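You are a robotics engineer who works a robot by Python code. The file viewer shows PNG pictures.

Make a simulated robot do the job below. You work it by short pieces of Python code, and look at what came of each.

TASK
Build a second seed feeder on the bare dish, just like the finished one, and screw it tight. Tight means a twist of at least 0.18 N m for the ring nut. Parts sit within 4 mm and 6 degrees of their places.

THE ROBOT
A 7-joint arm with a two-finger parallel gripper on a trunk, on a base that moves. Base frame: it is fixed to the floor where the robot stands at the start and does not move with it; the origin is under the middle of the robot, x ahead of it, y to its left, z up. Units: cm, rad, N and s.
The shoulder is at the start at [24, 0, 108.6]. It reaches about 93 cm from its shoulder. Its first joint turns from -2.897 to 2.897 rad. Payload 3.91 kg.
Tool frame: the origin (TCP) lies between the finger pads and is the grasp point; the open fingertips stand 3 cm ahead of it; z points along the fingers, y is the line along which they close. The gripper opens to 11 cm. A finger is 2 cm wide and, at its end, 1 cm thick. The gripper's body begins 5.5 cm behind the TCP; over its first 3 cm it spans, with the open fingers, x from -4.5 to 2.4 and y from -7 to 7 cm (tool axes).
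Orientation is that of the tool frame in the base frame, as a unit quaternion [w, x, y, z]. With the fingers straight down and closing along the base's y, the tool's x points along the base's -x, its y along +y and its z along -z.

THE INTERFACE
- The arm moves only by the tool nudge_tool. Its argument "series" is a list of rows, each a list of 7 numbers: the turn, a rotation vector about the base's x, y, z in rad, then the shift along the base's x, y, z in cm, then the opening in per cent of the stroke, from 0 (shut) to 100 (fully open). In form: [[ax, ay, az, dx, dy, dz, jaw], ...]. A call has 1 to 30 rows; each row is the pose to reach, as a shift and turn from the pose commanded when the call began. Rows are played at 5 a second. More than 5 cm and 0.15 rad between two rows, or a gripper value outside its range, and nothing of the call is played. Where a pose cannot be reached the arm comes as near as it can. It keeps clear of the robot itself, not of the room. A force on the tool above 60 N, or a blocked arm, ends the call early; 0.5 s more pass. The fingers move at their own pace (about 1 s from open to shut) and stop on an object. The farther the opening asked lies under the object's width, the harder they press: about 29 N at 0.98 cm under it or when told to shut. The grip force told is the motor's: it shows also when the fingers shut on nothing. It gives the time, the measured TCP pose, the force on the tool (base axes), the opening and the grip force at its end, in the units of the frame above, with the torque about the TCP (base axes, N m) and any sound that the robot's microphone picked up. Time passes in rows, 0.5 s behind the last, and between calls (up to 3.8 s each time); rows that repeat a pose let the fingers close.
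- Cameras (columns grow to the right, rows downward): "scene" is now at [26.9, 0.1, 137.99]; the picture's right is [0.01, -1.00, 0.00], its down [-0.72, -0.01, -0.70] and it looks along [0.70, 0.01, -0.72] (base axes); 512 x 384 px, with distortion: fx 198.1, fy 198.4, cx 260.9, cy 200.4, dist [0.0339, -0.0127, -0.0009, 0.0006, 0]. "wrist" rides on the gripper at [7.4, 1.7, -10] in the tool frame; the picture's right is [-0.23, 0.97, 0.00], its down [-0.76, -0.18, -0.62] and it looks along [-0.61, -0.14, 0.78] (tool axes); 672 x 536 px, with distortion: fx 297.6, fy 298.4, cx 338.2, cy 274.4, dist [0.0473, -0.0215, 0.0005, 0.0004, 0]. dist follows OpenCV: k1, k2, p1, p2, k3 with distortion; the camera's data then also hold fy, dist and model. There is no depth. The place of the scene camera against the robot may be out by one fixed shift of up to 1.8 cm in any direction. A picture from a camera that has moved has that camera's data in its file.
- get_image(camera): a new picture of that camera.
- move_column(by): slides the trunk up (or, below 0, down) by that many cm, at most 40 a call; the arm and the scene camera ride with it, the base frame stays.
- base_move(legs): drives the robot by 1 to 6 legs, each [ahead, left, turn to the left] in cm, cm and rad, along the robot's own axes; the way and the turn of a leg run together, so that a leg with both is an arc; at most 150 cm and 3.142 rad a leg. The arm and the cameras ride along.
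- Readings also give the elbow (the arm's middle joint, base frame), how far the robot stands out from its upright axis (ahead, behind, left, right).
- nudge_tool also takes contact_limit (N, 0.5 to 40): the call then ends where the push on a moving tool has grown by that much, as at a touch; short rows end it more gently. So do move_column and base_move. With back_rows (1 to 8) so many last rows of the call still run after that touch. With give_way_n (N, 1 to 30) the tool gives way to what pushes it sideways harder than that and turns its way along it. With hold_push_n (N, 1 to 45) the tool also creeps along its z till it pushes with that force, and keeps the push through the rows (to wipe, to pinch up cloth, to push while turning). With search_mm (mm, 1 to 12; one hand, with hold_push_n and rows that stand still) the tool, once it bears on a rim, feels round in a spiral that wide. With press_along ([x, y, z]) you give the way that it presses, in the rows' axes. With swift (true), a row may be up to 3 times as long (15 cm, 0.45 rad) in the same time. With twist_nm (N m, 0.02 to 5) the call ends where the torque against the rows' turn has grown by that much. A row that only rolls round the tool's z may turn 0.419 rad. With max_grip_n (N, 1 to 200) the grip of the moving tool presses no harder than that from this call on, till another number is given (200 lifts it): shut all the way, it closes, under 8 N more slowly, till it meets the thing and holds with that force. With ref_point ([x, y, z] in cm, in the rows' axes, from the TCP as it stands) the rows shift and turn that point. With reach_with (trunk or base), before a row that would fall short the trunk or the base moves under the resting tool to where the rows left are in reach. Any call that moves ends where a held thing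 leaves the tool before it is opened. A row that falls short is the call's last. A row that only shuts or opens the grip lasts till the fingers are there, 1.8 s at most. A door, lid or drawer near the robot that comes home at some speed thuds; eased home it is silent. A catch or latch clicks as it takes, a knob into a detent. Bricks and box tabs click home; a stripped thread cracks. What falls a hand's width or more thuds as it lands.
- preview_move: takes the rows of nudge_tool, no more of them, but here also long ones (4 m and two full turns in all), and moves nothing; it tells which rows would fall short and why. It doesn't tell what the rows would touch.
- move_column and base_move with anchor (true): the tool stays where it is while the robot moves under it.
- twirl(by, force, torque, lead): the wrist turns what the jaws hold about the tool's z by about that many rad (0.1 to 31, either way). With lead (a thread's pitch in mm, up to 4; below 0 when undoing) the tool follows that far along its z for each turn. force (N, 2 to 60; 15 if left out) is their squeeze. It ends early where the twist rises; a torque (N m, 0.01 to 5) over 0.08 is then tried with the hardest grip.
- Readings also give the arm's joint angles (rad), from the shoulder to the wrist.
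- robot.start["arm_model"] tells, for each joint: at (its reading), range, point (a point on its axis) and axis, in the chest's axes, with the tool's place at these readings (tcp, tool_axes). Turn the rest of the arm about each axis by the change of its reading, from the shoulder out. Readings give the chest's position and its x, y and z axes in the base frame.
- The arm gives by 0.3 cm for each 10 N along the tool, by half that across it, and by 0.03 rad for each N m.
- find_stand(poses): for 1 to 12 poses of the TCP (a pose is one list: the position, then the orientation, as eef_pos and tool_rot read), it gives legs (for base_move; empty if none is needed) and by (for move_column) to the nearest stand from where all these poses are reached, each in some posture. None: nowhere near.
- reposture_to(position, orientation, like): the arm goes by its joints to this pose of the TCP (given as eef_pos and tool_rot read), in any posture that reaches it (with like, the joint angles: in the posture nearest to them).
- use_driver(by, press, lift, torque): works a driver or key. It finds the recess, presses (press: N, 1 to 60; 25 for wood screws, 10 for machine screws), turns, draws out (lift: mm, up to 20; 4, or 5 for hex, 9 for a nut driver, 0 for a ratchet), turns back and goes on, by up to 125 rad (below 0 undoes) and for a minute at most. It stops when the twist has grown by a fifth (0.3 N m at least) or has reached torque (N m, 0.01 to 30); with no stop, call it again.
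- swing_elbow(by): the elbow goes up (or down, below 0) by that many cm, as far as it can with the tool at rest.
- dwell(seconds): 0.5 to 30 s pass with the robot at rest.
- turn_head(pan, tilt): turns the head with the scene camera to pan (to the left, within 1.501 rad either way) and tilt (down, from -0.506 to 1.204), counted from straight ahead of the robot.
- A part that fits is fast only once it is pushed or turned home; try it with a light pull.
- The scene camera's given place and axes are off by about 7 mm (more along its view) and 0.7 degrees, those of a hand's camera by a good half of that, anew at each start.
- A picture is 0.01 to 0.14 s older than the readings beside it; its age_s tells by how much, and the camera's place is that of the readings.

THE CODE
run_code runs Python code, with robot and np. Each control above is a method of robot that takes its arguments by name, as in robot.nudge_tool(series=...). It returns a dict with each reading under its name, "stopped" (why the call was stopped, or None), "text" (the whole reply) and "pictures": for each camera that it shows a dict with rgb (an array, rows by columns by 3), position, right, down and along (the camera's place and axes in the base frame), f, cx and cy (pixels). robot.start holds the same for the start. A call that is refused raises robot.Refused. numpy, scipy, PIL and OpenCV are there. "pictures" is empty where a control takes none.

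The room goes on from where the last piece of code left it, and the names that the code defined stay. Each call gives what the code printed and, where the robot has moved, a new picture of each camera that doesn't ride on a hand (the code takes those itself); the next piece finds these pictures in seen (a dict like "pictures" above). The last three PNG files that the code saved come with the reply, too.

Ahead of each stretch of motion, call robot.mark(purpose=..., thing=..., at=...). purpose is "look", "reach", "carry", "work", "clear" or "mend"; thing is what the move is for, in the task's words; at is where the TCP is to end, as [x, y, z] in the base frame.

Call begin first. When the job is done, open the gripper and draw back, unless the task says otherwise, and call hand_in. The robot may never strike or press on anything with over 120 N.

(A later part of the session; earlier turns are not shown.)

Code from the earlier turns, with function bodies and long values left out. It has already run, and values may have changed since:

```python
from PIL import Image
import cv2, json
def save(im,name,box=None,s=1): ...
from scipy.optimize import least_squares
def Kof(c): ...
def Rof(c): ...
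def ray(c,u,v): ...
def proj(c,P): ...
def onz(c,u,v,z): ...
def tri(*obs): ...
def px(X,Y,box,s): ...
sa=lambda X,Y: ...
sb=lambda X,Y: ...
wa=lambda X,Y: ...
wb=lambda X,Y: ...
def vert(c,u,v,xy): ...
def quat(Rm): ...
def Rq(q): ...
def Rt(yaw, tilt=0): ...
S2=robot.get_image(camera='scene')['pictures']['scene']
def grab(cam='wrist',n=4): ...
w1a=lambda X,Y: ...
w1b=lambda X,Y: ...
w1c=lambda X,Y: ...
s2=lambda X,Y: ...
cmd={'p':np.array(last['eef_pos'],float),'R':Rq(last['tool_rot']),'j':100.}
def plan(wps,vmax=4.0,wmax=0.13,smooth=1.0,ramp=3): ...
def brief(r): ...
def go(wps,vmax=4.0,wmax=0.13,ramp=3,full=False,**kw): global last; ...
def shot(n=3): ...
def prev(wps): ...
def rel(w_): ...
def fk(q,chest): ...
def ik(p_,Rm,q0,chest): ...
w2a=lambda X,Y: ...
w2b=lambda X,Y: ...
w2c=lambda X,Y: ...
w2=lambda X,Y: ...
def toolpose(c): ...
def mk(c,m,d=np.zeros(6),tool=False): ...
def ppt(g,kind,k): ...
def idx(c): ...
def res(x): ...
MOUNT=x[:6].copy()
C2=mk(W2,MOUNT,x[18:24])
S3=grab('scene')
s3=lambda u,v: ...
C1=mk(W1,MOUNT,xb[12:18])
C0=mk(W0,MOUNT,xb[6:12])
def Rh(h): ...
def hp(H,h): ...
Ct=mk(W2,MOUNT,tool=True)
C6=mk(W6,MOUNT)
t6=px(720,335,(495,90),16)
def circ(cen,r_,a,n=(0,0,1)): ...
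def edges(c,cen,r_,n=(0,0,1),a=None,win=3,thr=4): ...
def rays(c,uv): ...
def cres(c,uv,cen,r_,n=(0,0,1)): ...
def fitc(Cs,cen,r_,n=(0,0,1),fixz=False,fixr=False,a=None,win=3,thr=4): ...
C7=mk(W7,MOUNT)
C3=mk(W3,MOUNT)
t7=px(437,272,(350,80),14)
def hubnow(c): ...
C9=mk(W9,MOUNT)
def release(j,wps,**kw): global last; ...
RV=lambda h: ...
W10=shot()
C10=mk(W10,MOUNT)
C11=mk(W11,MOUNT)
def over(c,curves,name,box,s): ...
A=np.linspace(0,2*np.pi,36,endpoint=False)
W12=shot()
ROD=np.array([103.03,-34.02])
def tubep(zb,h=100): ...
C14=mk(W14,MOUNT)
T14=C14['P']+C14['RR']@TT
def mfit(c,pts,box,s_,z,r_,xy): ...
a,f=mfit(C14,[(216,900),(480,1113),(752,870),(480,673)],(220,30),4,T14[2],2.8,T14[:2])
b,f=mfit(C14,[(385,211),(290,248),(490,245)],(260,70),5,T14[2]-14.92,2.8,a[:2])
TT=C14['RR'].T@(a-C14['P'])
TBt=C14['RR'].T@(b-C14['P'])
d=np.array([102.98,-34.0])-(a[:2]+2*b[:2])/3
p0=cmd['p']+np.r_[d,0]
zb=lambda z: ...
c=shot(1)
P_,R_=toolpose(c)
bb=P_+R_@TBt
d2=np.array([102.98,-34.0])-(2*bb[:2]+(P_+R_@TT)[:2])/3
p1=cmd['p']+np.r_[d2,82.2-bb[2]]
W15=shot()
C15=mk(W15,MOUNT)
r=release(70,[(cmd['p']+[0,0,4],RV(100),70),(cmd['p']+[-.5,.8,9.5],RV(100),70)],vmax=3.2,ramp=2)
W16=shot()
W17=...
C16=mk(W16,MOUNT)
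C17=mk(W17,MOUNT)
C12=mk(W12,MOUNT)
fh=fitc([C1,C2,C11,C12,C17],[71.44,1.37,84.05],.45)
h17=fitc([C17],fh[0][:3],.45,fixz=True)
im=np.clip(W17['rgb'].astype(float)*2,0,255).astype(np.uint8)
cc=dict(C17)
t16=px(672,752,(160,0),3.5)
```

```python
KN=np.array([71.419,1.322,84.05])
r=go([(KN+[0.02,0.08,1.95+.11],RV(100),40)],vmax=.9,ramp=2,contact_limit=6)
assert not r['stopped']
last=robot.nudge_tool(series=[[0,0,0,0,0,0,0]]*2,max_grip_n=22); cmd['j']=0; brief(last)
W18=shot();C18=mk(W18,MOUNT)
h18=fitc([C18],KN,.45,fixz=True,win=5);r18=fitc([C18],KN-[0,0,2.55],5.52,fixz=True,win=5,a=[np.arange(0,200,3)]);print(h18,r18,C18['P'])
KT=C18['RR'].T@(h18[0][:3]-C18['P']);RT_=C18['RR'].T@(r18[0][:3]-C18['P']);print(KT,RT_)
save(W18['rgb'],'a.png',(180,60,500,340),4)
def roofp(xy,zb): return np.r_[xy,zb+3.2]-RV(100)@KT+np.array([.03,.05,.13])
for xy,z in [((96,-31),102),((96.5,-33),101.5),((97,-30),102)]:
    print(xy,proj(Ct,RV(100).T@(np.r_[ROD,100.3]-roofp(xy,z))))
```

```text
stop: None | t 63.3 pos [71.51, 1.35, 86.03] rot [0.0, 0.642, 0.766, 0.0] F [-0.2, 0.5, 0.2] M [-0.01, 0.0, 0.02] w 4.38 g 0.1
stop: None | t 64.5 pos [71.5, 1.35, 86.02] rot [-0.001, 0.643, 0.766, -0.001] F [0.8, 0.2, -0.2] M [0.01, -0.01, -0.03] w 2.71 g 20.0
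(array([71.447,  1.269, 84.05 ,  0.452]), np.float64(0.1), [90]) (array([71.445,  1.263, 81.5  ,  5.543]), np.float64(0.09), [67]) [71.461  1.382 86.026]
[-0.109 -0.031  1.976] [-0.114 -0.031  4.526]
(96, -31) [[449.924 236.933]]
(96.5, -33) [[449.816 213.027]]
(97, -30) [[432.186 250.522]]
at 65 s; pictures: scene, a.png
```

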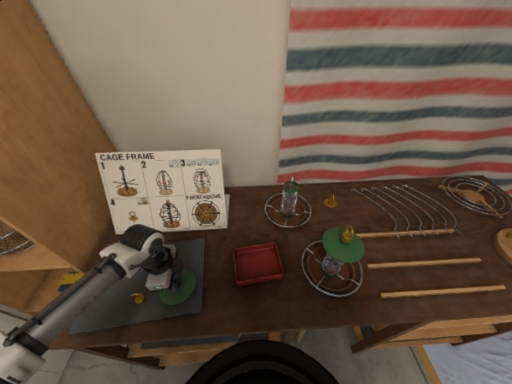

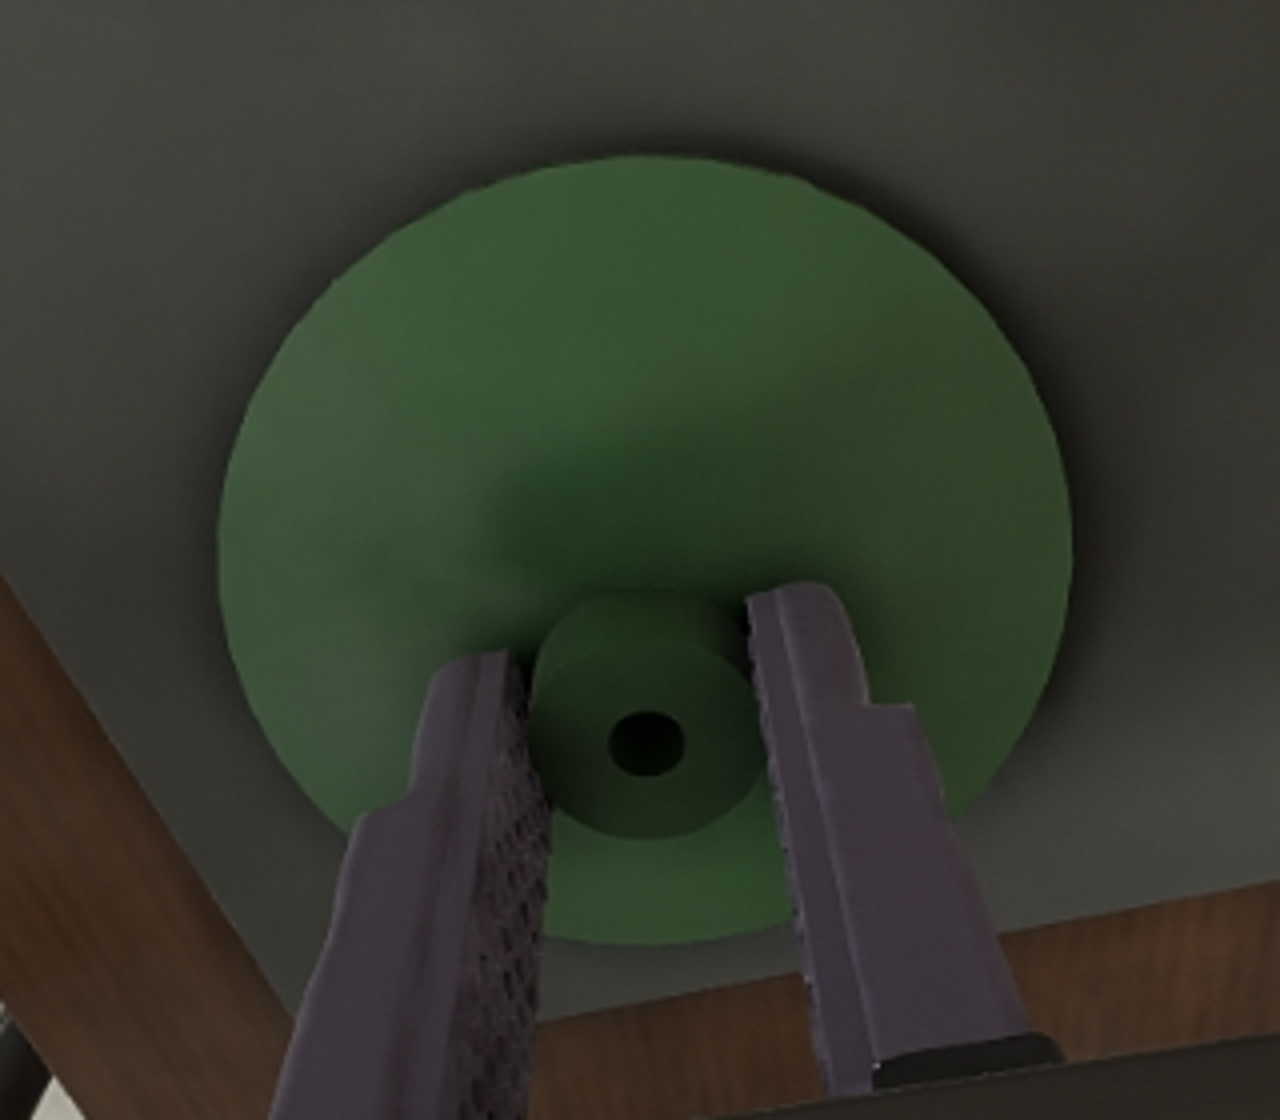

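```python
robot.mark(purpose='carry',thing='green roof onto the rod and tube',at=roofp(ROD,95.8).round(1).tolist())
wps=[(cmd['p']+[0,0,6],RV(100),0,3),(roofp((95.2,-31.0),101.8),RV(100),0)]
go(wps,vmax=4,ramp=4)
W19=shot();C19=mk(W19,MOUNT);save(W19['rgb'],'a.png',(220,30,560,330),3.5)
print(proj(C19,np.r_[ROD,100.3]))
save(W19['rgb'],'b.png',(430,205,490,265),16)
```

```text
stop: None | t 68.2 pos [95.32, -30.86, 107.03] rot [-0.001, 0.642, 0.766, -0.001] F [0.6, 0.5, -0.3] M [0.0, -0.01, -0.02] w 2.71 g 20.1
[[462.841 238.409]]
at 68 s; pictures: scene, a.png, b.png
```

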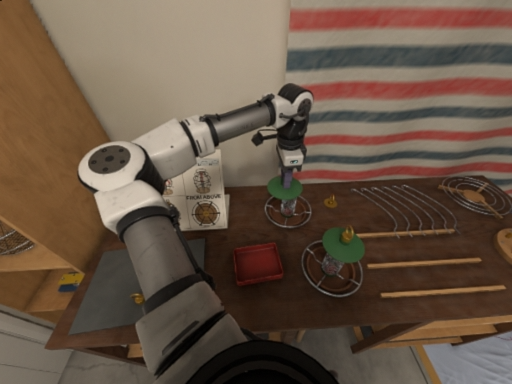

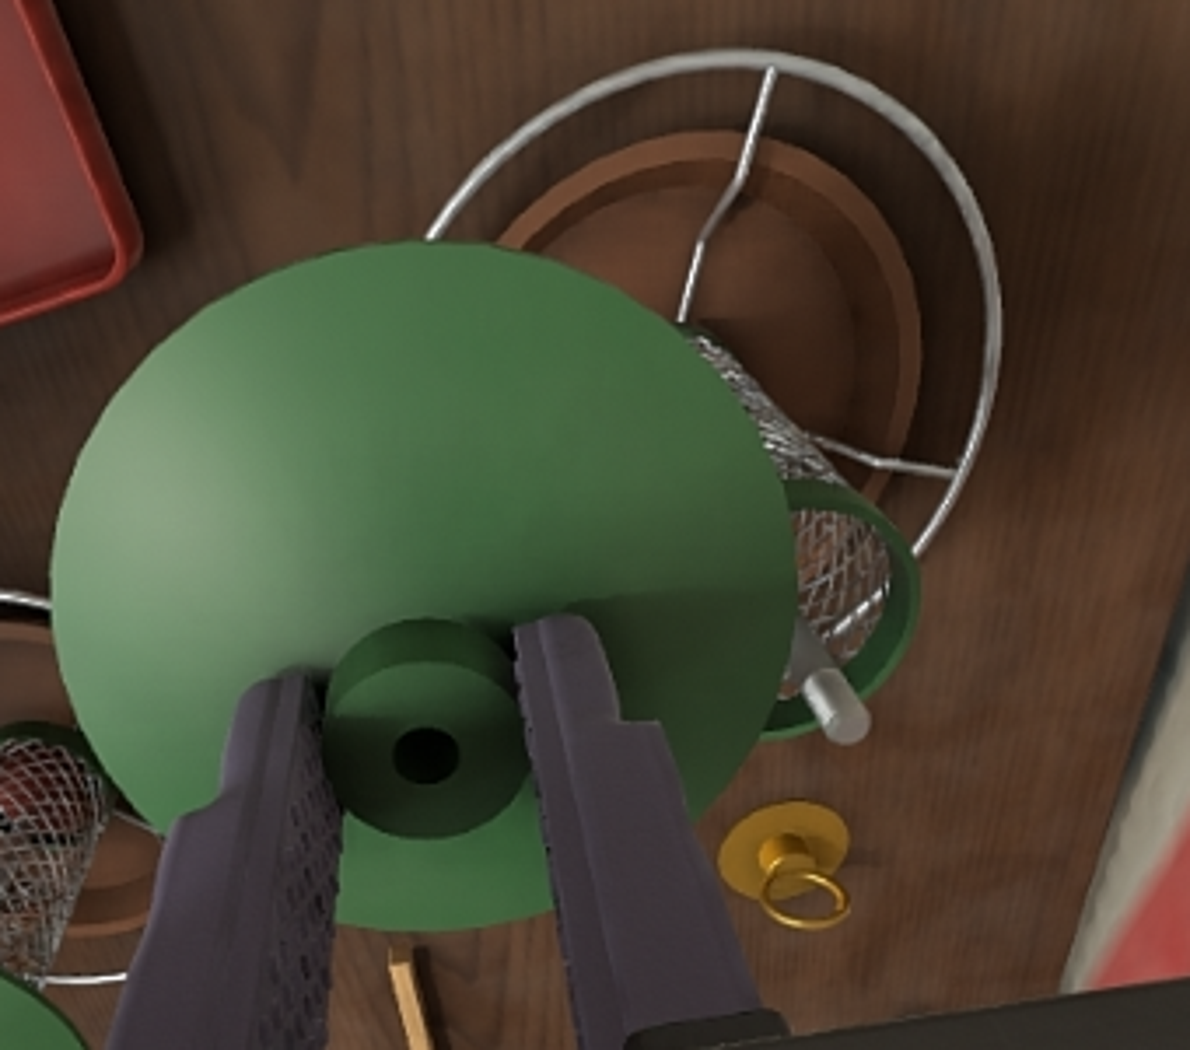

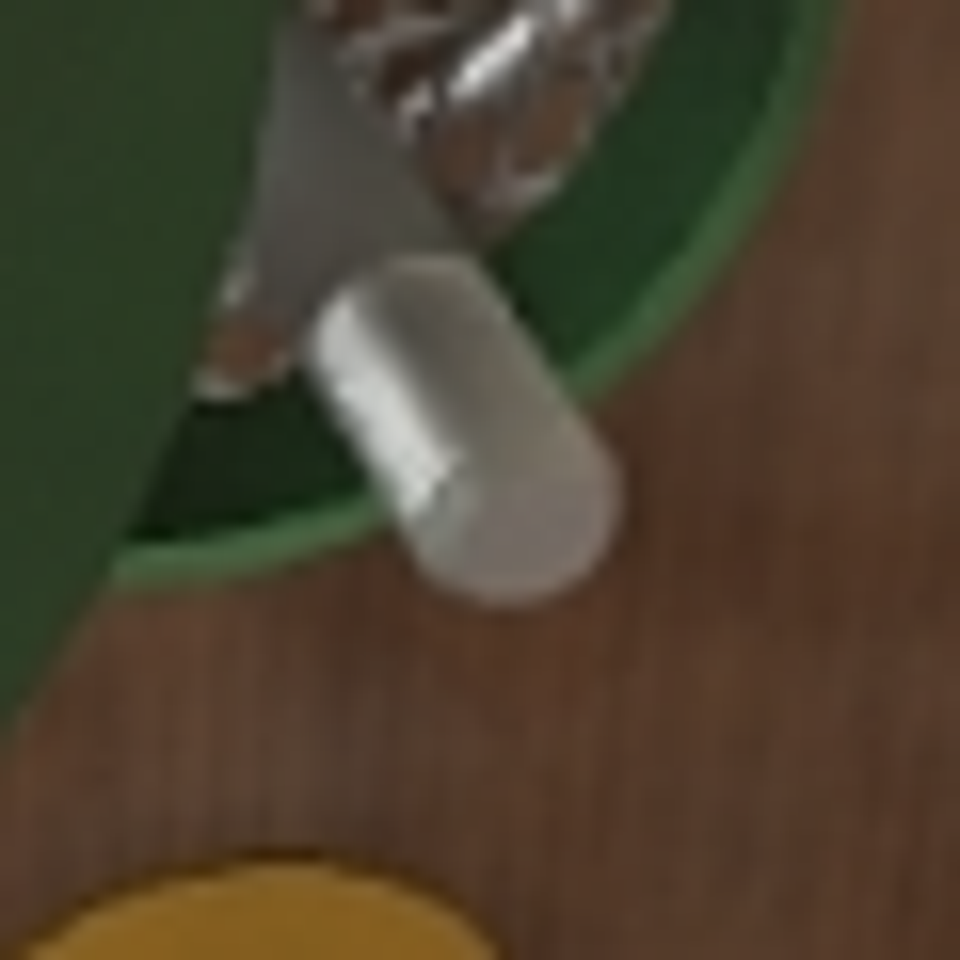

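```python
t19=px(530,535,(430,205),16);t16=px(570,873,(295,130),10)
t10=px(796,47,(0,0),2)
print(tri((C19,*t19),(C16,*t16)),tri((C19,*t19),(C16,*t16),(C7,*t7),(C6,*t6),(C10,*t10)))
for z in (100.15,100.3): print(z,onz(C19,*t19,z),onz(C16,*t16,z))
K19=C19['P']+C19['RR']@KT
h19=fitc([C19],K19,.45,fixz=True);r19=fitc([C19],K19-[0,0,2.55],5.52,fixz=True,a=[np.arange(0,200,3)])
print(C19['RR'].T@(h19[0][:3]-C19['P']),C19['RR'].T@(r19[0][:3]-C19['P']),K19)
print('dish',fitc([C19],[103.02,-33.97,82.61],7.57,fixz=True,fixr=True,a=[np.arange(-30,130,3)]))
print(cmd['p']-C19['P'])
```

```text
(array([102.953, -33.924, 100.422]), [0.02, 0.02]) (array([103.03 , -34.016, 100.295]), [0.03, 0.08, 0.04, 0.03, 0.03])
100.15 [103.077 -34.081 100.15 ] [102.956 -34.086 100.15 ]
100.3 [103.009 -33.983 100.3  ] [102.952 -34.007 100.3  ]
[-0.108 -0.03   1.976] [-0.118 -0.032  4.526] [ 95.325 -30.986 105.018]
dish (array([102.984, -33.972,  82.61 ,   7.57 ]), np.float64(0.09), [53])
[-0.098  0.034  0.112]
at 68 s; pictures: none, as the robot has not moved
```

```python
ROD=np.array([103.0,-34.0])
def now(T):
    c=shot(1);P_,R_=toolpose(c);return P_+R_@T
KB=(KT+RT_)/2
go([(roofp(ROD,101.1)+[-.08,.03,0],RV(100),0)],vmax=2.2)
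k=now(KB);print(k)
p1=cmd['p']+np.r_[ROD-k[:2],-.4]
r=go([(p1,RV(100),0,.4),(p1+[0,0,-4.2],RV(100),0,.3),(p1+[0,0,-5.4],RV(100),0,.15)],ramp=2,contact_limit=3)
W20=shot();C20=mk(W20,MOUNT);print('knob top',C20['P']+C20['RR']@KT);save(W20['rgb'],'a.png',(180,0,520,330),3.5)
```

```text
stop: None | t 69.8 pos [102.84, -33.8, 106.24] rot [0.0, 0.642, 0.766, 0.0] F [-1.3, -0.1, -1.2] M [-0.02, 0.01, 0.0] w 2.71 g 19.7
[102.853 -33.921 103.041]
clock: 75.0
eef_pos: [103.02, -33.98, 101.0]
tool_rot: [-0.001, 0.642, 0.766, -0.001]
contact_force: [-0.4, -1.1, 0.6]
moment: [-0.06, 0.01, 0.0]
width: 2.71
grasp_force: 19.9
joint angles: [-0.585, 1.691, 1.571, 1.435, -1.693, -1.588, 0.545]
elbow: [76.94, -9.37, 120.36]
joints allow a turn about the tool's z of: [2.443, -3.665]
trunk travel left (down, up): [-67.6, 0.7]
robot x, y, heading: [20.96, -25.98, 0.002]
stands out: [88.0, 34.0, 34.0, 34.0]
chest position: [34.94, -25.85, 116.15]
chest axes: [[1.0, 0.0, 0.0], [0.0, 1.0, 0.0001], [0.0, -0.0001, 1.0]]
head pan, tilt: [0.052, 0.799]
stopped in row 24: the force on the tool changed by as much as was asked; the commanded pose now lies on the row's line, as far along as the tool got
knob top [103.079 -34.084  98.996]
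at 75 s; pictures: scene, a.png
```

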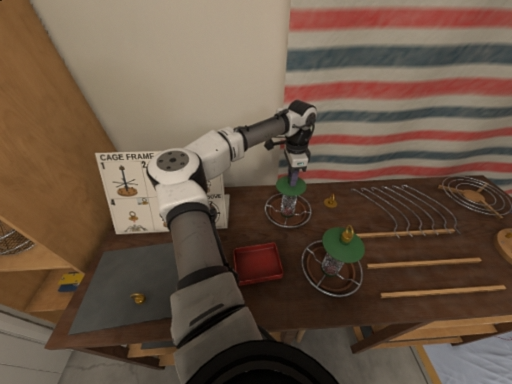

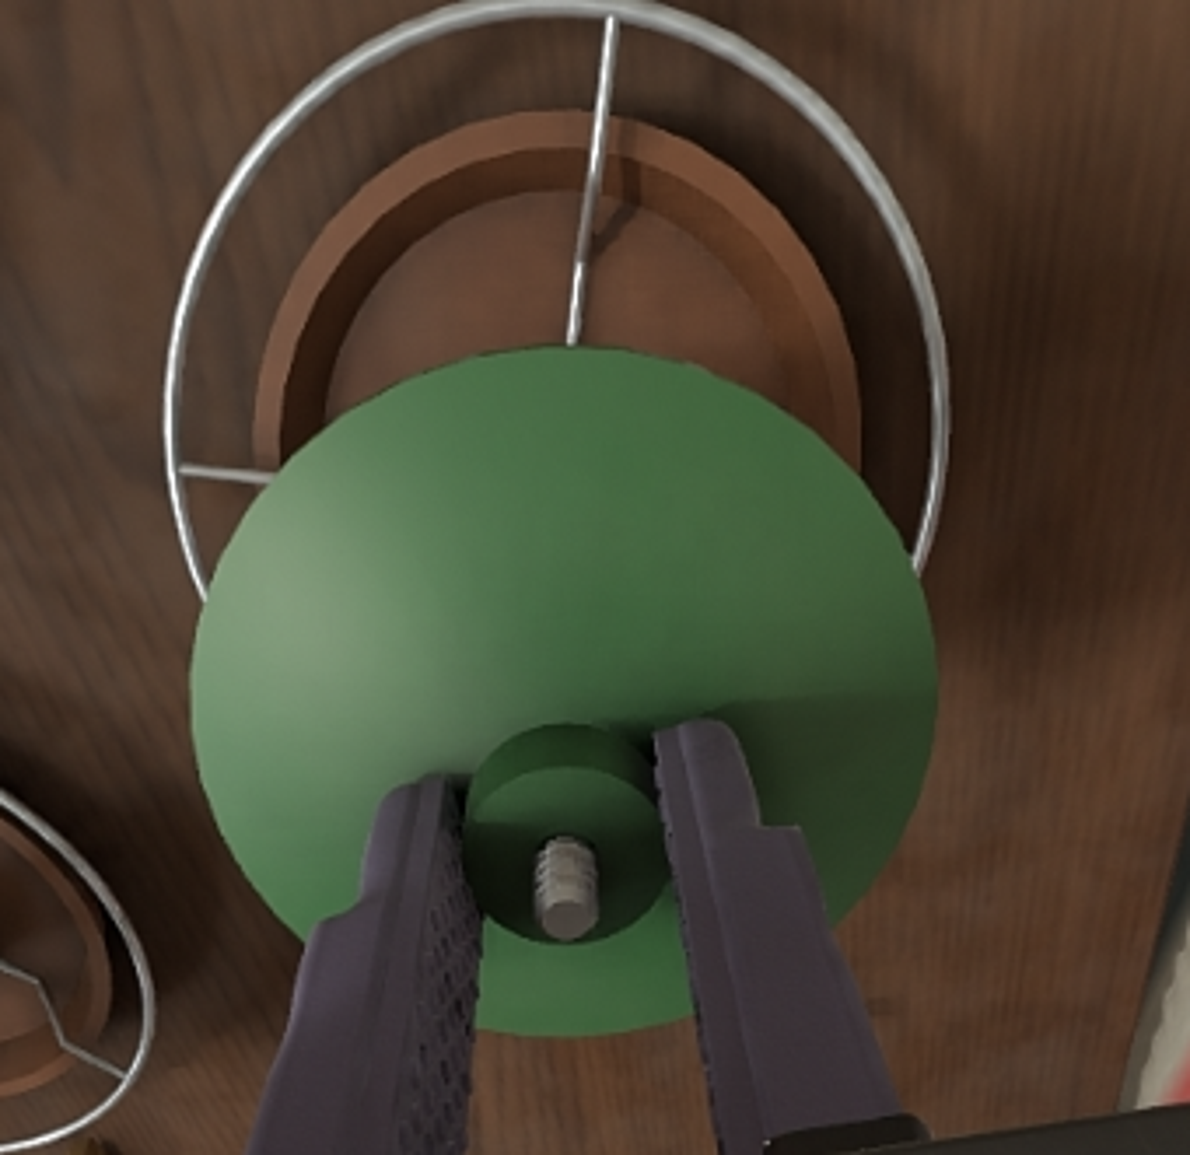

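```python
print('fin dish',fitc([C10,C9,C1],[79.3,-47.3,82.6],7.57,fixr=True,win=5,a=[np.arange(50,170,3),np.arange(30,70,3),np.arange(120,280,4)]))
print('fin roof',fitc([C10],[79.3,-47.3,96.4],5.53,fixr=True,win=8,a=[np.r_[np.arange(90,200,3),np.arange(235,275,3)]]))
w10=lambda X,Y:(C10,*px(X,Y,(80,170),5))
E=np.array([w10(X,Y)[1:] for X,Y in [(88,650),(310,459),(500,973),(160,850),(160,503),(720,750),(570,545)]])
s=least_squares(lambda x:cres(C10,E,x,5.53),[79.3,-47.3,96.4]);print('fin roof manual',s.x,s.fun,'mine',C20['P']+C20['RR']@RT_)
FIN=s.x
print('fin nut top',vert(*w10(260,897),FIN[:2]),'ring top',vert(*w10(68,1065),FIN[:2]))
n0,er=tri((C11,*px(612,280,(65,0),12)),(C1,*w1a(157,190)[1:]),(C2,*w2c(337,590)[1:]));print('nut top',n0,er)
fn=fitc([C11],n0,1.2,fixz=True);print(fn)
# ring centre line
RO=[(C11,np.array([px(X,Y,(65,0),12) for X,Y in [(238,40),(275,210),(400,410),(520,540),(630,585),(682,480),(640,325),(545,170),(450,50)]])),
    (C2,np.array([w2c(X,Y)[1:] for X,Y in [(230,560),(250,615),(310,668),(385,700),(405,680),(345,615),(280,565)]])),
    (C0,np.array([wa(X,Y)[1:] for X,Y in [(350,390),(375,405),(410,390),(432,352),(400,347),(365,368)]]))]
AA=np.linspace(0,2*np.pi,720)
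def ringpts(cen,r_,ang): return np.array(cen)+r_*(np.cos(AA)[:,None]*[np.cos(ang),np.sin(ang),0]+np.sin(AA)[:,None]*[0,0,1])
def rres(x): return np.concatenate([np.linalg.norm(proj(c,ringpts(x[:3],x[3],x[4]))[None]-E_[:,None],axis=2).min(1) for c,E_ in RO])
s=least_squares(rres,np.r_[n0+[0,0,1.8],1.7,1.7],diff_step=1e-4);print('ring',s.x,np.degrees(s.x[4]),np.abs(s.fun).mean());NR=s.x
save(W20['rgb'],'a.png',(320,228,365,278),20)
save(W15['rgb'],'b.png',(320,285,372,348),16)
print(proj(C20,[[103.05,-33.65,z] for z in (99,100)]),proj(C15,[[103.0,-33.65,z] for z in (99,100)]))
```

```text
fin dish (array([ 79.195, -47.365,  82.079,   7.57 ]), np.float64(0.29), [37, 10, 34])
fin roof (array([ 79.858, -46.692,  97.037,   5.53 ]), np.float64(0.2), [46])
fin roof manual [ 79.276 -46.744  96.705] [-1.838  0.276 -2.093  3.354 -0.701  0.467  0.548] mine [103.075 -34.088  96.446]
fin nut top [ 79.289 -46.772 100.637] ring top [ 79.192 -46.559 104.103]
nut top [65.34  10.785 78.528] [0.52, 0.68, 1.14]
(array([65.142, 10.903, 78.528,  1.105]), np.float64(0.46), [55])
ring [66.034 10.551 81.851  1.937  1.772] 101.50342069504732 3.7663520451373684
[[340.098 237.803]
 [340.269 250.04 ]] [[342.485 301.363]
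 [343.048 323.608]]
at 75 s; pictures: a.png, b.png
```

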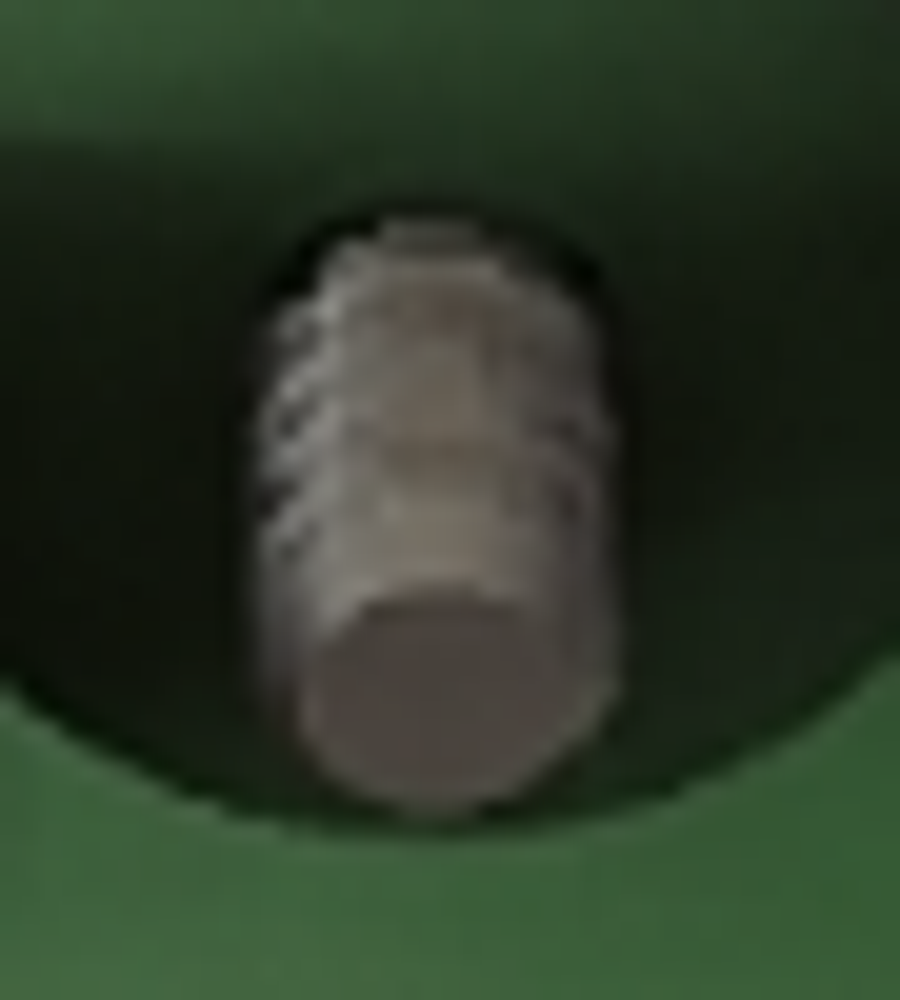

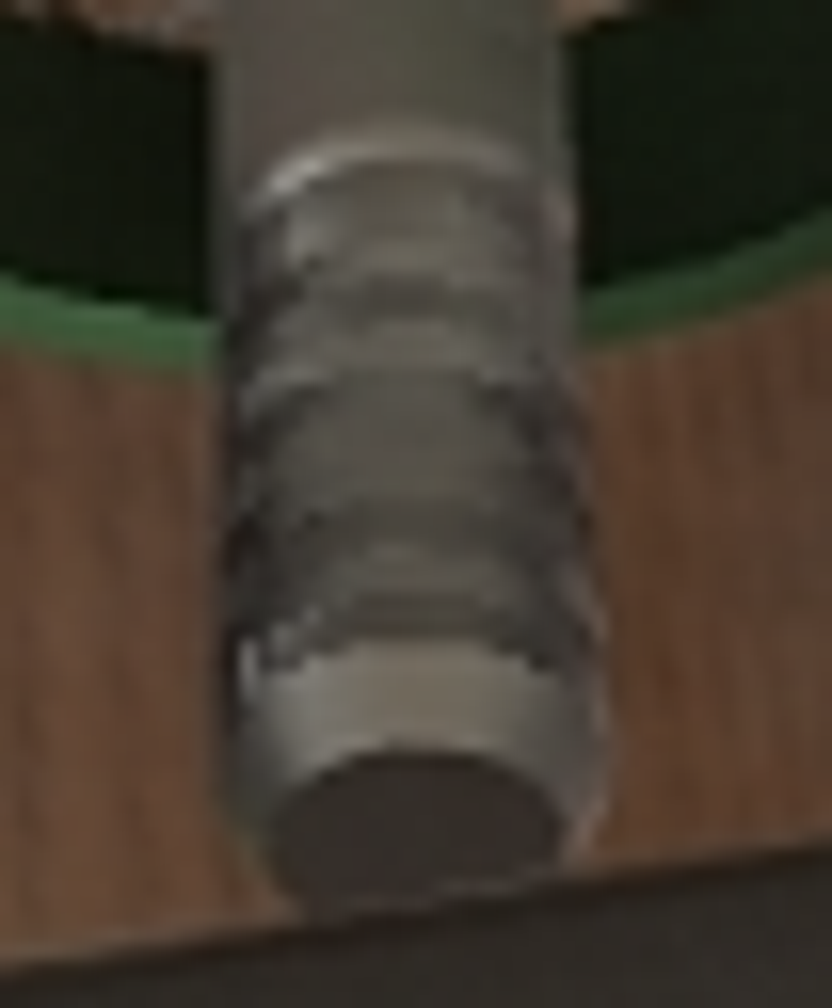

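```python
for z in (82.5,83,83.5):
    print(z,'C11',onz(C11,*px(612,280,(65,0),12),z),'C1',onz(C1,*w1a(157,190)[1:],z),'C2',onz(C2,*w2c(337,590)[1:],z),'C0',onz(C0,*wa(397,345)[1:],z),'C3',onz(C3,*px(668,615,(0,0),2),z))
S4=grab('scene')
ims=[]
for c in (S2,S3,S4):
    u,v=proj(c,[63.7,10,84])[0];ims.append(np.array(Image.fromarray(c['rgb']).crop((int(u)-25,int(v)-25,int(u)+25,int(v)+25)).resize((400,400),Image.BICUBIC)))
ims2=[]
for c in (C0,C1,C2):
    u,v=proj(c,[64.3,9.8,83])[0];ims2.append(np.array(Image.fromarray(c['rgb']).crop((int(u)-35,int(v)-35,int(u)+35,int(v)+35)).resize((400,400),Image.BICUBIC)))
ims3=[]
for c in (C3,C11,C12):
    u,v=proj(c,[64.3,9.8,83])[0];ims3.append(np.array(Image.fromarray(c['rgb']).crop((int(u)-55,int(v)-55,int(u)+55,int(v)+55)).resize((400,400),Image.BICUBIC)))
save(np.vstack([np.hstack(ims),np.hstack(ims2),np.hstack(ims3)]),'a.png')
```

```text
82.5 C11 [67.05  10.911 82.5  ] C1 [64.283  9.556 82.5  ] C2 [67.344 10.849 82.5  ] C0 [64.293  9.684 82.5  ] C3 [67.398 10.911 82.5  ]
83 C11 [67.327 10.887 83.   ] C1 [64.235  9.388 83.   ] C2 [67.46  10.907 83.   ] C0 [63.987  9.837 83.   ] C3 [67.601 11.046 83.   ]
83.5 C11 [67.604 10.864 83.5  ] C1 [64.187  9.22  83.5  ] C2 [67.576 10.965 83.5  ] C0 [63.681  9.99  83.5  ] C3 [67.804 11.181 83.5  ]
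at 75 s; pictures: a.png
```

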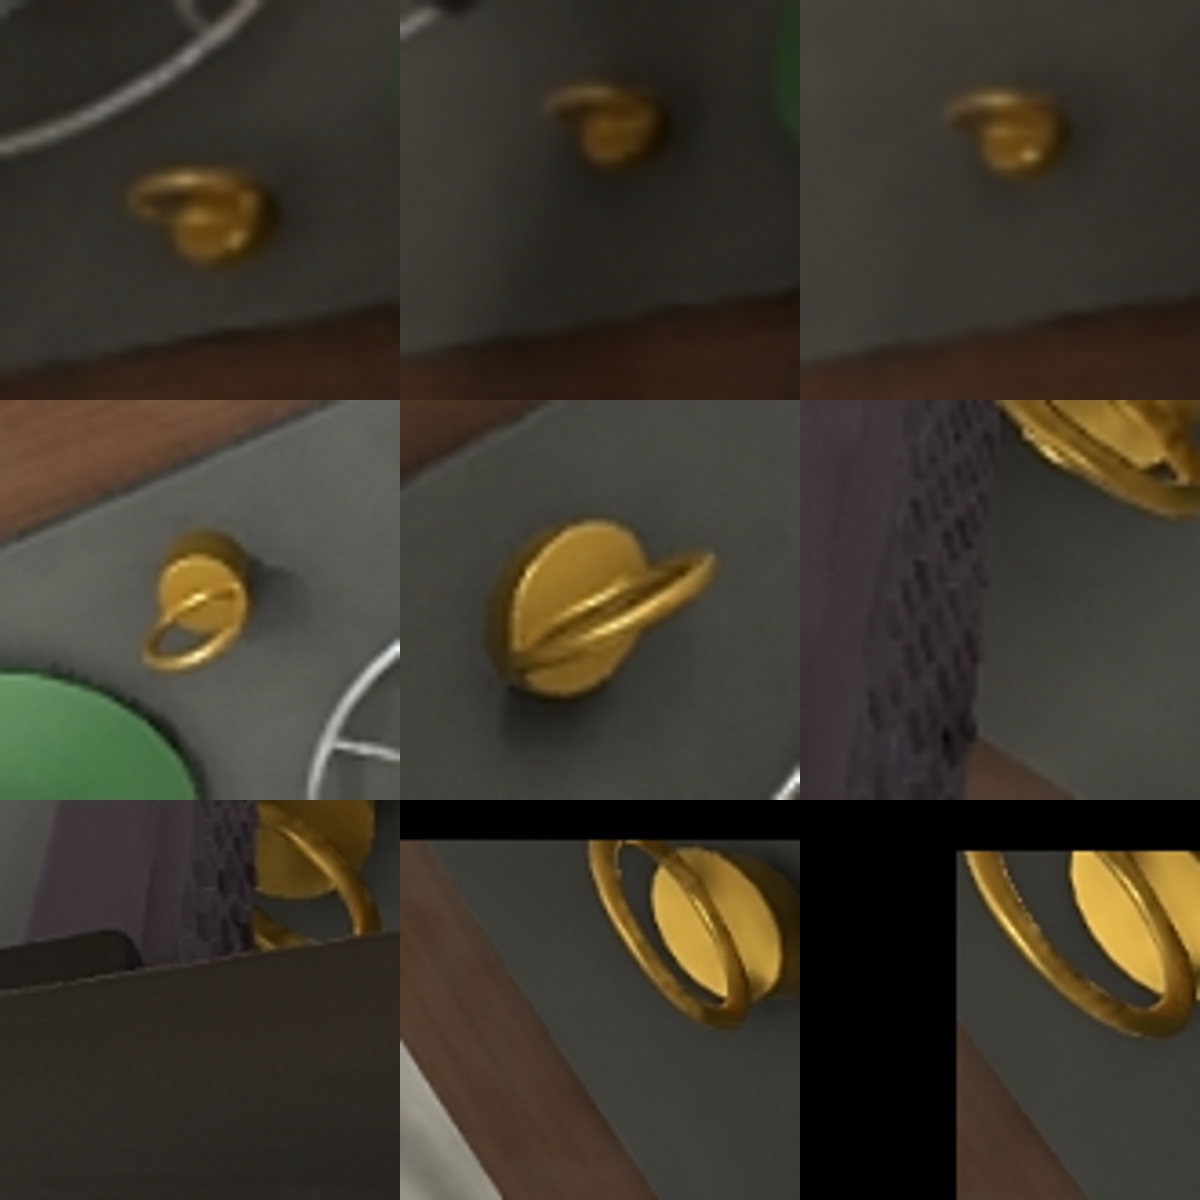

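```python
n0,er=tri((C11,*px(612,280,(65,0),12)),(C2,*w2c(337,590)[1:]));print('nut top',n0,er)
fn=fitc([C11,C2],n0,1.2);print(fn)
RO=RO[:2]
s=least_squares(rres,np.r_[n0+[0,0,1.8],1.7,1.7],diff_step=1e-4);print('ring',s.x,np.degrees(s.x[4]),np.abs(s.fun).mean());NR=s.x
im=W10['rgb'].astype(float);g=((im[...,1]>im[...,0]*1.08)&(im[...,1]>55)).astype(np.uint8);g[:255]=0;g[:,240:]=0
cs,_=cv2.findContours(g,cv2.RETR_EXTERNAL,cv2.CHAIN_APPROX_NONE);E=max(cs,key=len)[:,0].astype(float)
s=least_squares(lambda x:cres(C10,E,x,5.49),[79.3,-47.3,96.4],loss='cauchy',f_scale=.5);print('fin roof',s.x,np.median(np.abs(s.fun)))
ff=fitc([C10],s.x,5.53,fixr=True,win=2,a=[np.r_[np.arange(30,205,3),np.arange(245,275,3)]]);print(ff)
fd=fitc([C10,C1],np.r_[ff[0][:2],82.5],7.57,fixr=True,win=3,a=[np.arange(50,170,3),np.r_[np.arange(170,290,3),np.arange(20,110,3)]]);print(fd)
over(C10,[circ(ff[0][:3],5.53,A),circ(fd[0][:3],7.57,A)],'a.png',(80,170,300,400),5)
over(C1,[circ(ff[0][:3],5.53,A),circ(fd[0][:3],7.57,A)],'b.png',(0,190,200,390),5)
FIN=ff[0]
print('fin nut top',vert(*w10(260,897),FIN[:2]),'ring top',vert(*w10(68,1065),FIN[:2]))
```

```text
nut top [67.509 10.906 83.29 ] [0.04, 0.04]
(array([67.22 , 10.886, 82.79 ,  1.206]), np.float64(0.21), [78, 87])
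ring [67.215 10.874 84.28   1.481  1.723] 98.71108407750445 0.34717931494962606
fin roof [ 79.19  -46.809  96.464] 0.6827649311319274
(array([ 79.104, -46.862,  96.398,   5.53 ]), np.float64(0.12), [68])
(array([ 79.077, -46.721,  82.29 ,   7.57 ]), np.float64(0.34), [40, 60])
fin nut top [ 79.103 -46.858 100.481] ring top [ 79.005 -46.643 103.979]
at 75 s; pictures: a.png, b.png
```

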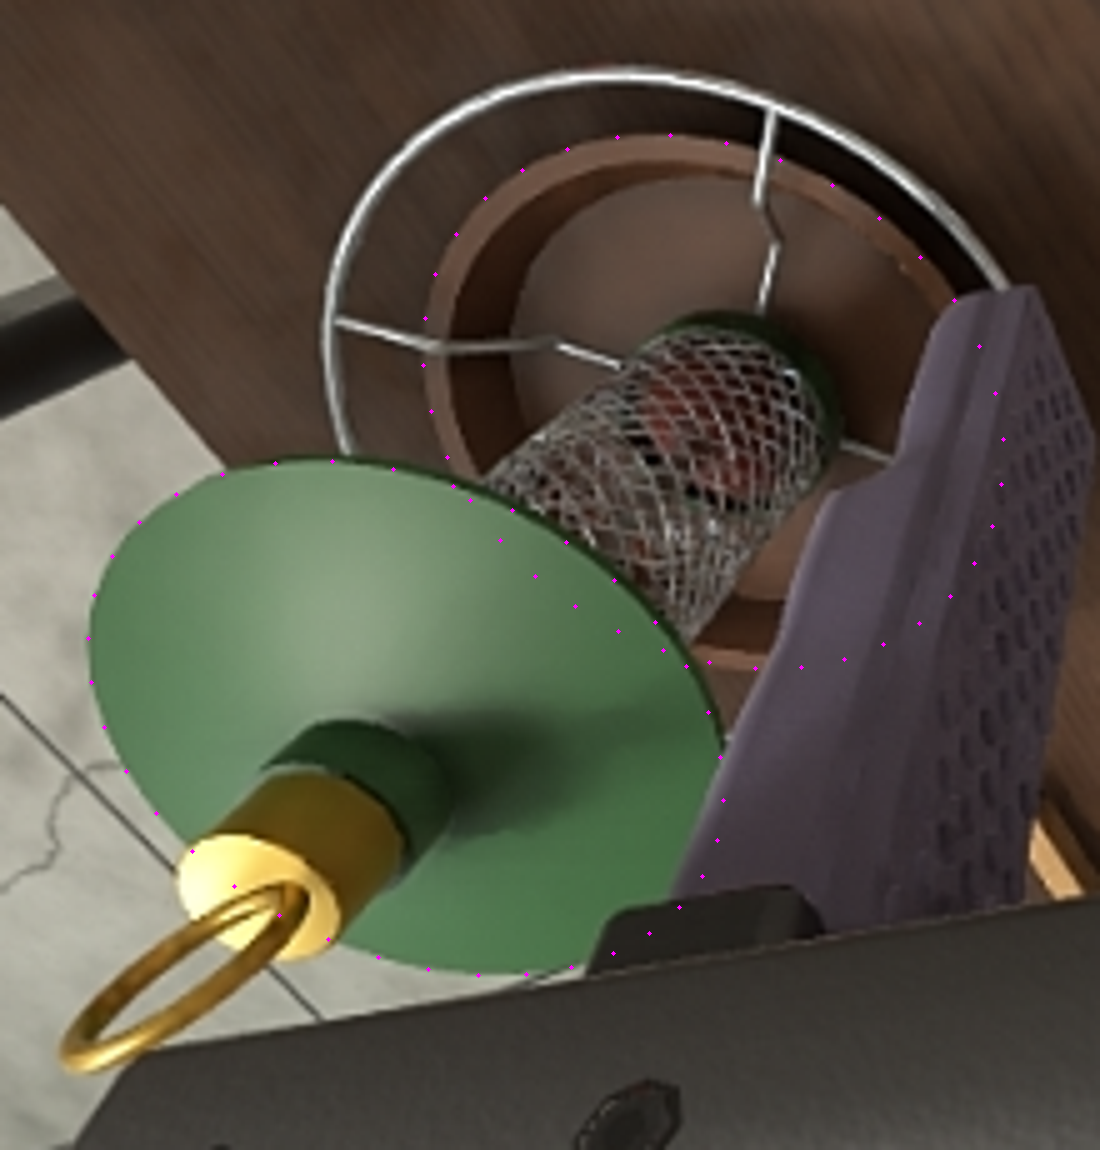

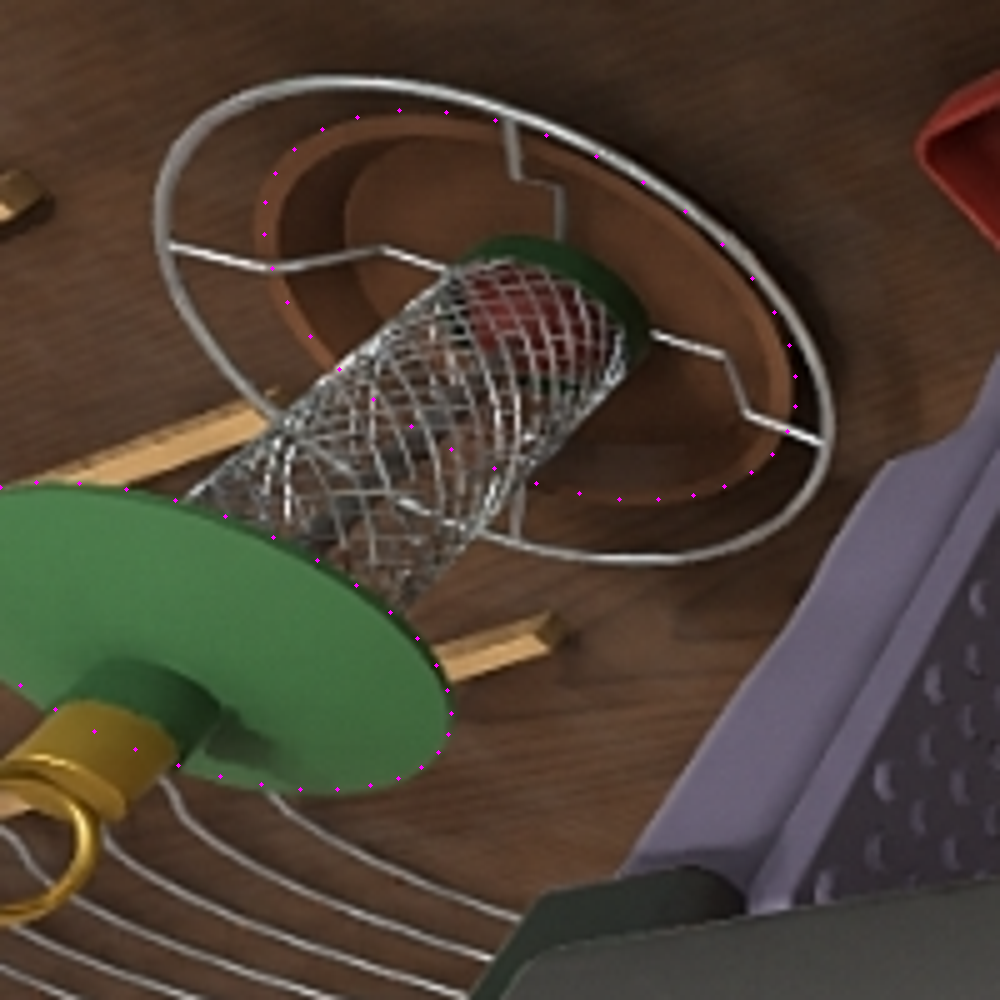

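```python
cmd.update(p=np.r_[p1[:2],C20['P'][2]+.05],R=RV(100))
robot.mark(purpose='clear',thing='green roof',at=[102.5,-33.4,106.5])
r=release(42,[(cmd['p']+[0,0,2.7],RV(100),42),(cmd['p']+[-.5,.6,5.5],RV(100),42)],vmax=2.8,ramp=2)
W21=shot(); save(W21['rgb'],'a.png',(160,0,520,340),3.5)
NUT=np.array([67.22,10.88,82.8]);HN=98.7
if not r['stopped']:
    robot.mark(purpose='reach',thing='ring nut',at=[67.2,10.9,84.4])
    wps=[([94,-23,106],RV(100),42),([69.5,8,96],RV(HN),42),([67.28,10.92,90.5],RV(HN),42,3)]
    pv=robot.preview_move(series=plan(wps,vmax=4.5))['text'];print(pv)
    if pv.startswith('every'):
        go(wps,vmax=4.5,full=True)
        W22=shot(); save(W22['rgb'],'b.png',(260,110,420,270),7)
```

```text
clock: 76.9
eef_pos: [102.71, -33.24, 106.52]
tool_rot: [-0.001, 0.642, 0.766, -0.001]
contact_force: [0.9, 0.6, -0.7]
moment: [0.0, -0.03, 0.0]
width: 4.61
grasp_force: 0.1
joint angles: [-0.599, 1.759, 1.504, 1.422, -1.751, -1.663, 0.557]
elbow: [76.04, -8.84, 123.32]
joints allow a turn about the tool's z of: [2.443, -3.665]
trunk travel left (down, up): [-67.6, 0.7]
robot x, y, heading: [20.95, -25.98, 0.002]
stands out: [87.6, 34.0, 34.0, 34.0]
chest position: [34.95, -25.84, 116.15]
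chest axes: [[1.0, 0.0, 0.0], [0.0, 1.0, -0.0001], [0.0, 0.0001, 1.0]]
head pan, tilt: [0.052, 0.799]
every row is in reach
clock: 81.1
eef_pos: [67.34, 10.87, 90.36]
tool_rot: [0.0, 0.649, 0.761, 0.0]
contact_force: [1.2, 0.0, 0.1]
moment: [0.02, 0.02, -0.01]
width: 4.61
grasp_force: 0.0
joint angles: [-2.044, 1.597, 1.721, 2.053, -1.525, -1.426, 1.403]
elbow: [31.71, 7.49, 116.13]
joints allow a turn about the tool's z of: [1.571, -1.047]
trunk travel left (down, up): [-67.6, 0.7]
robot x, y, heading: [20.96, -25.98, 0.002]
stands out: [52.2, 34.0, 47.0, 34.0]
chest position: [34.96, -25.98, 115.88]
chest axes: [[1.0, 0.0, 0.0], [0.0, 1.0, 0.0], [0.0, 0.0, 1.0]]
head pan, tilt: [0.052, 0.799]
at 81 s; pictures: scene, a.png, b.png
```

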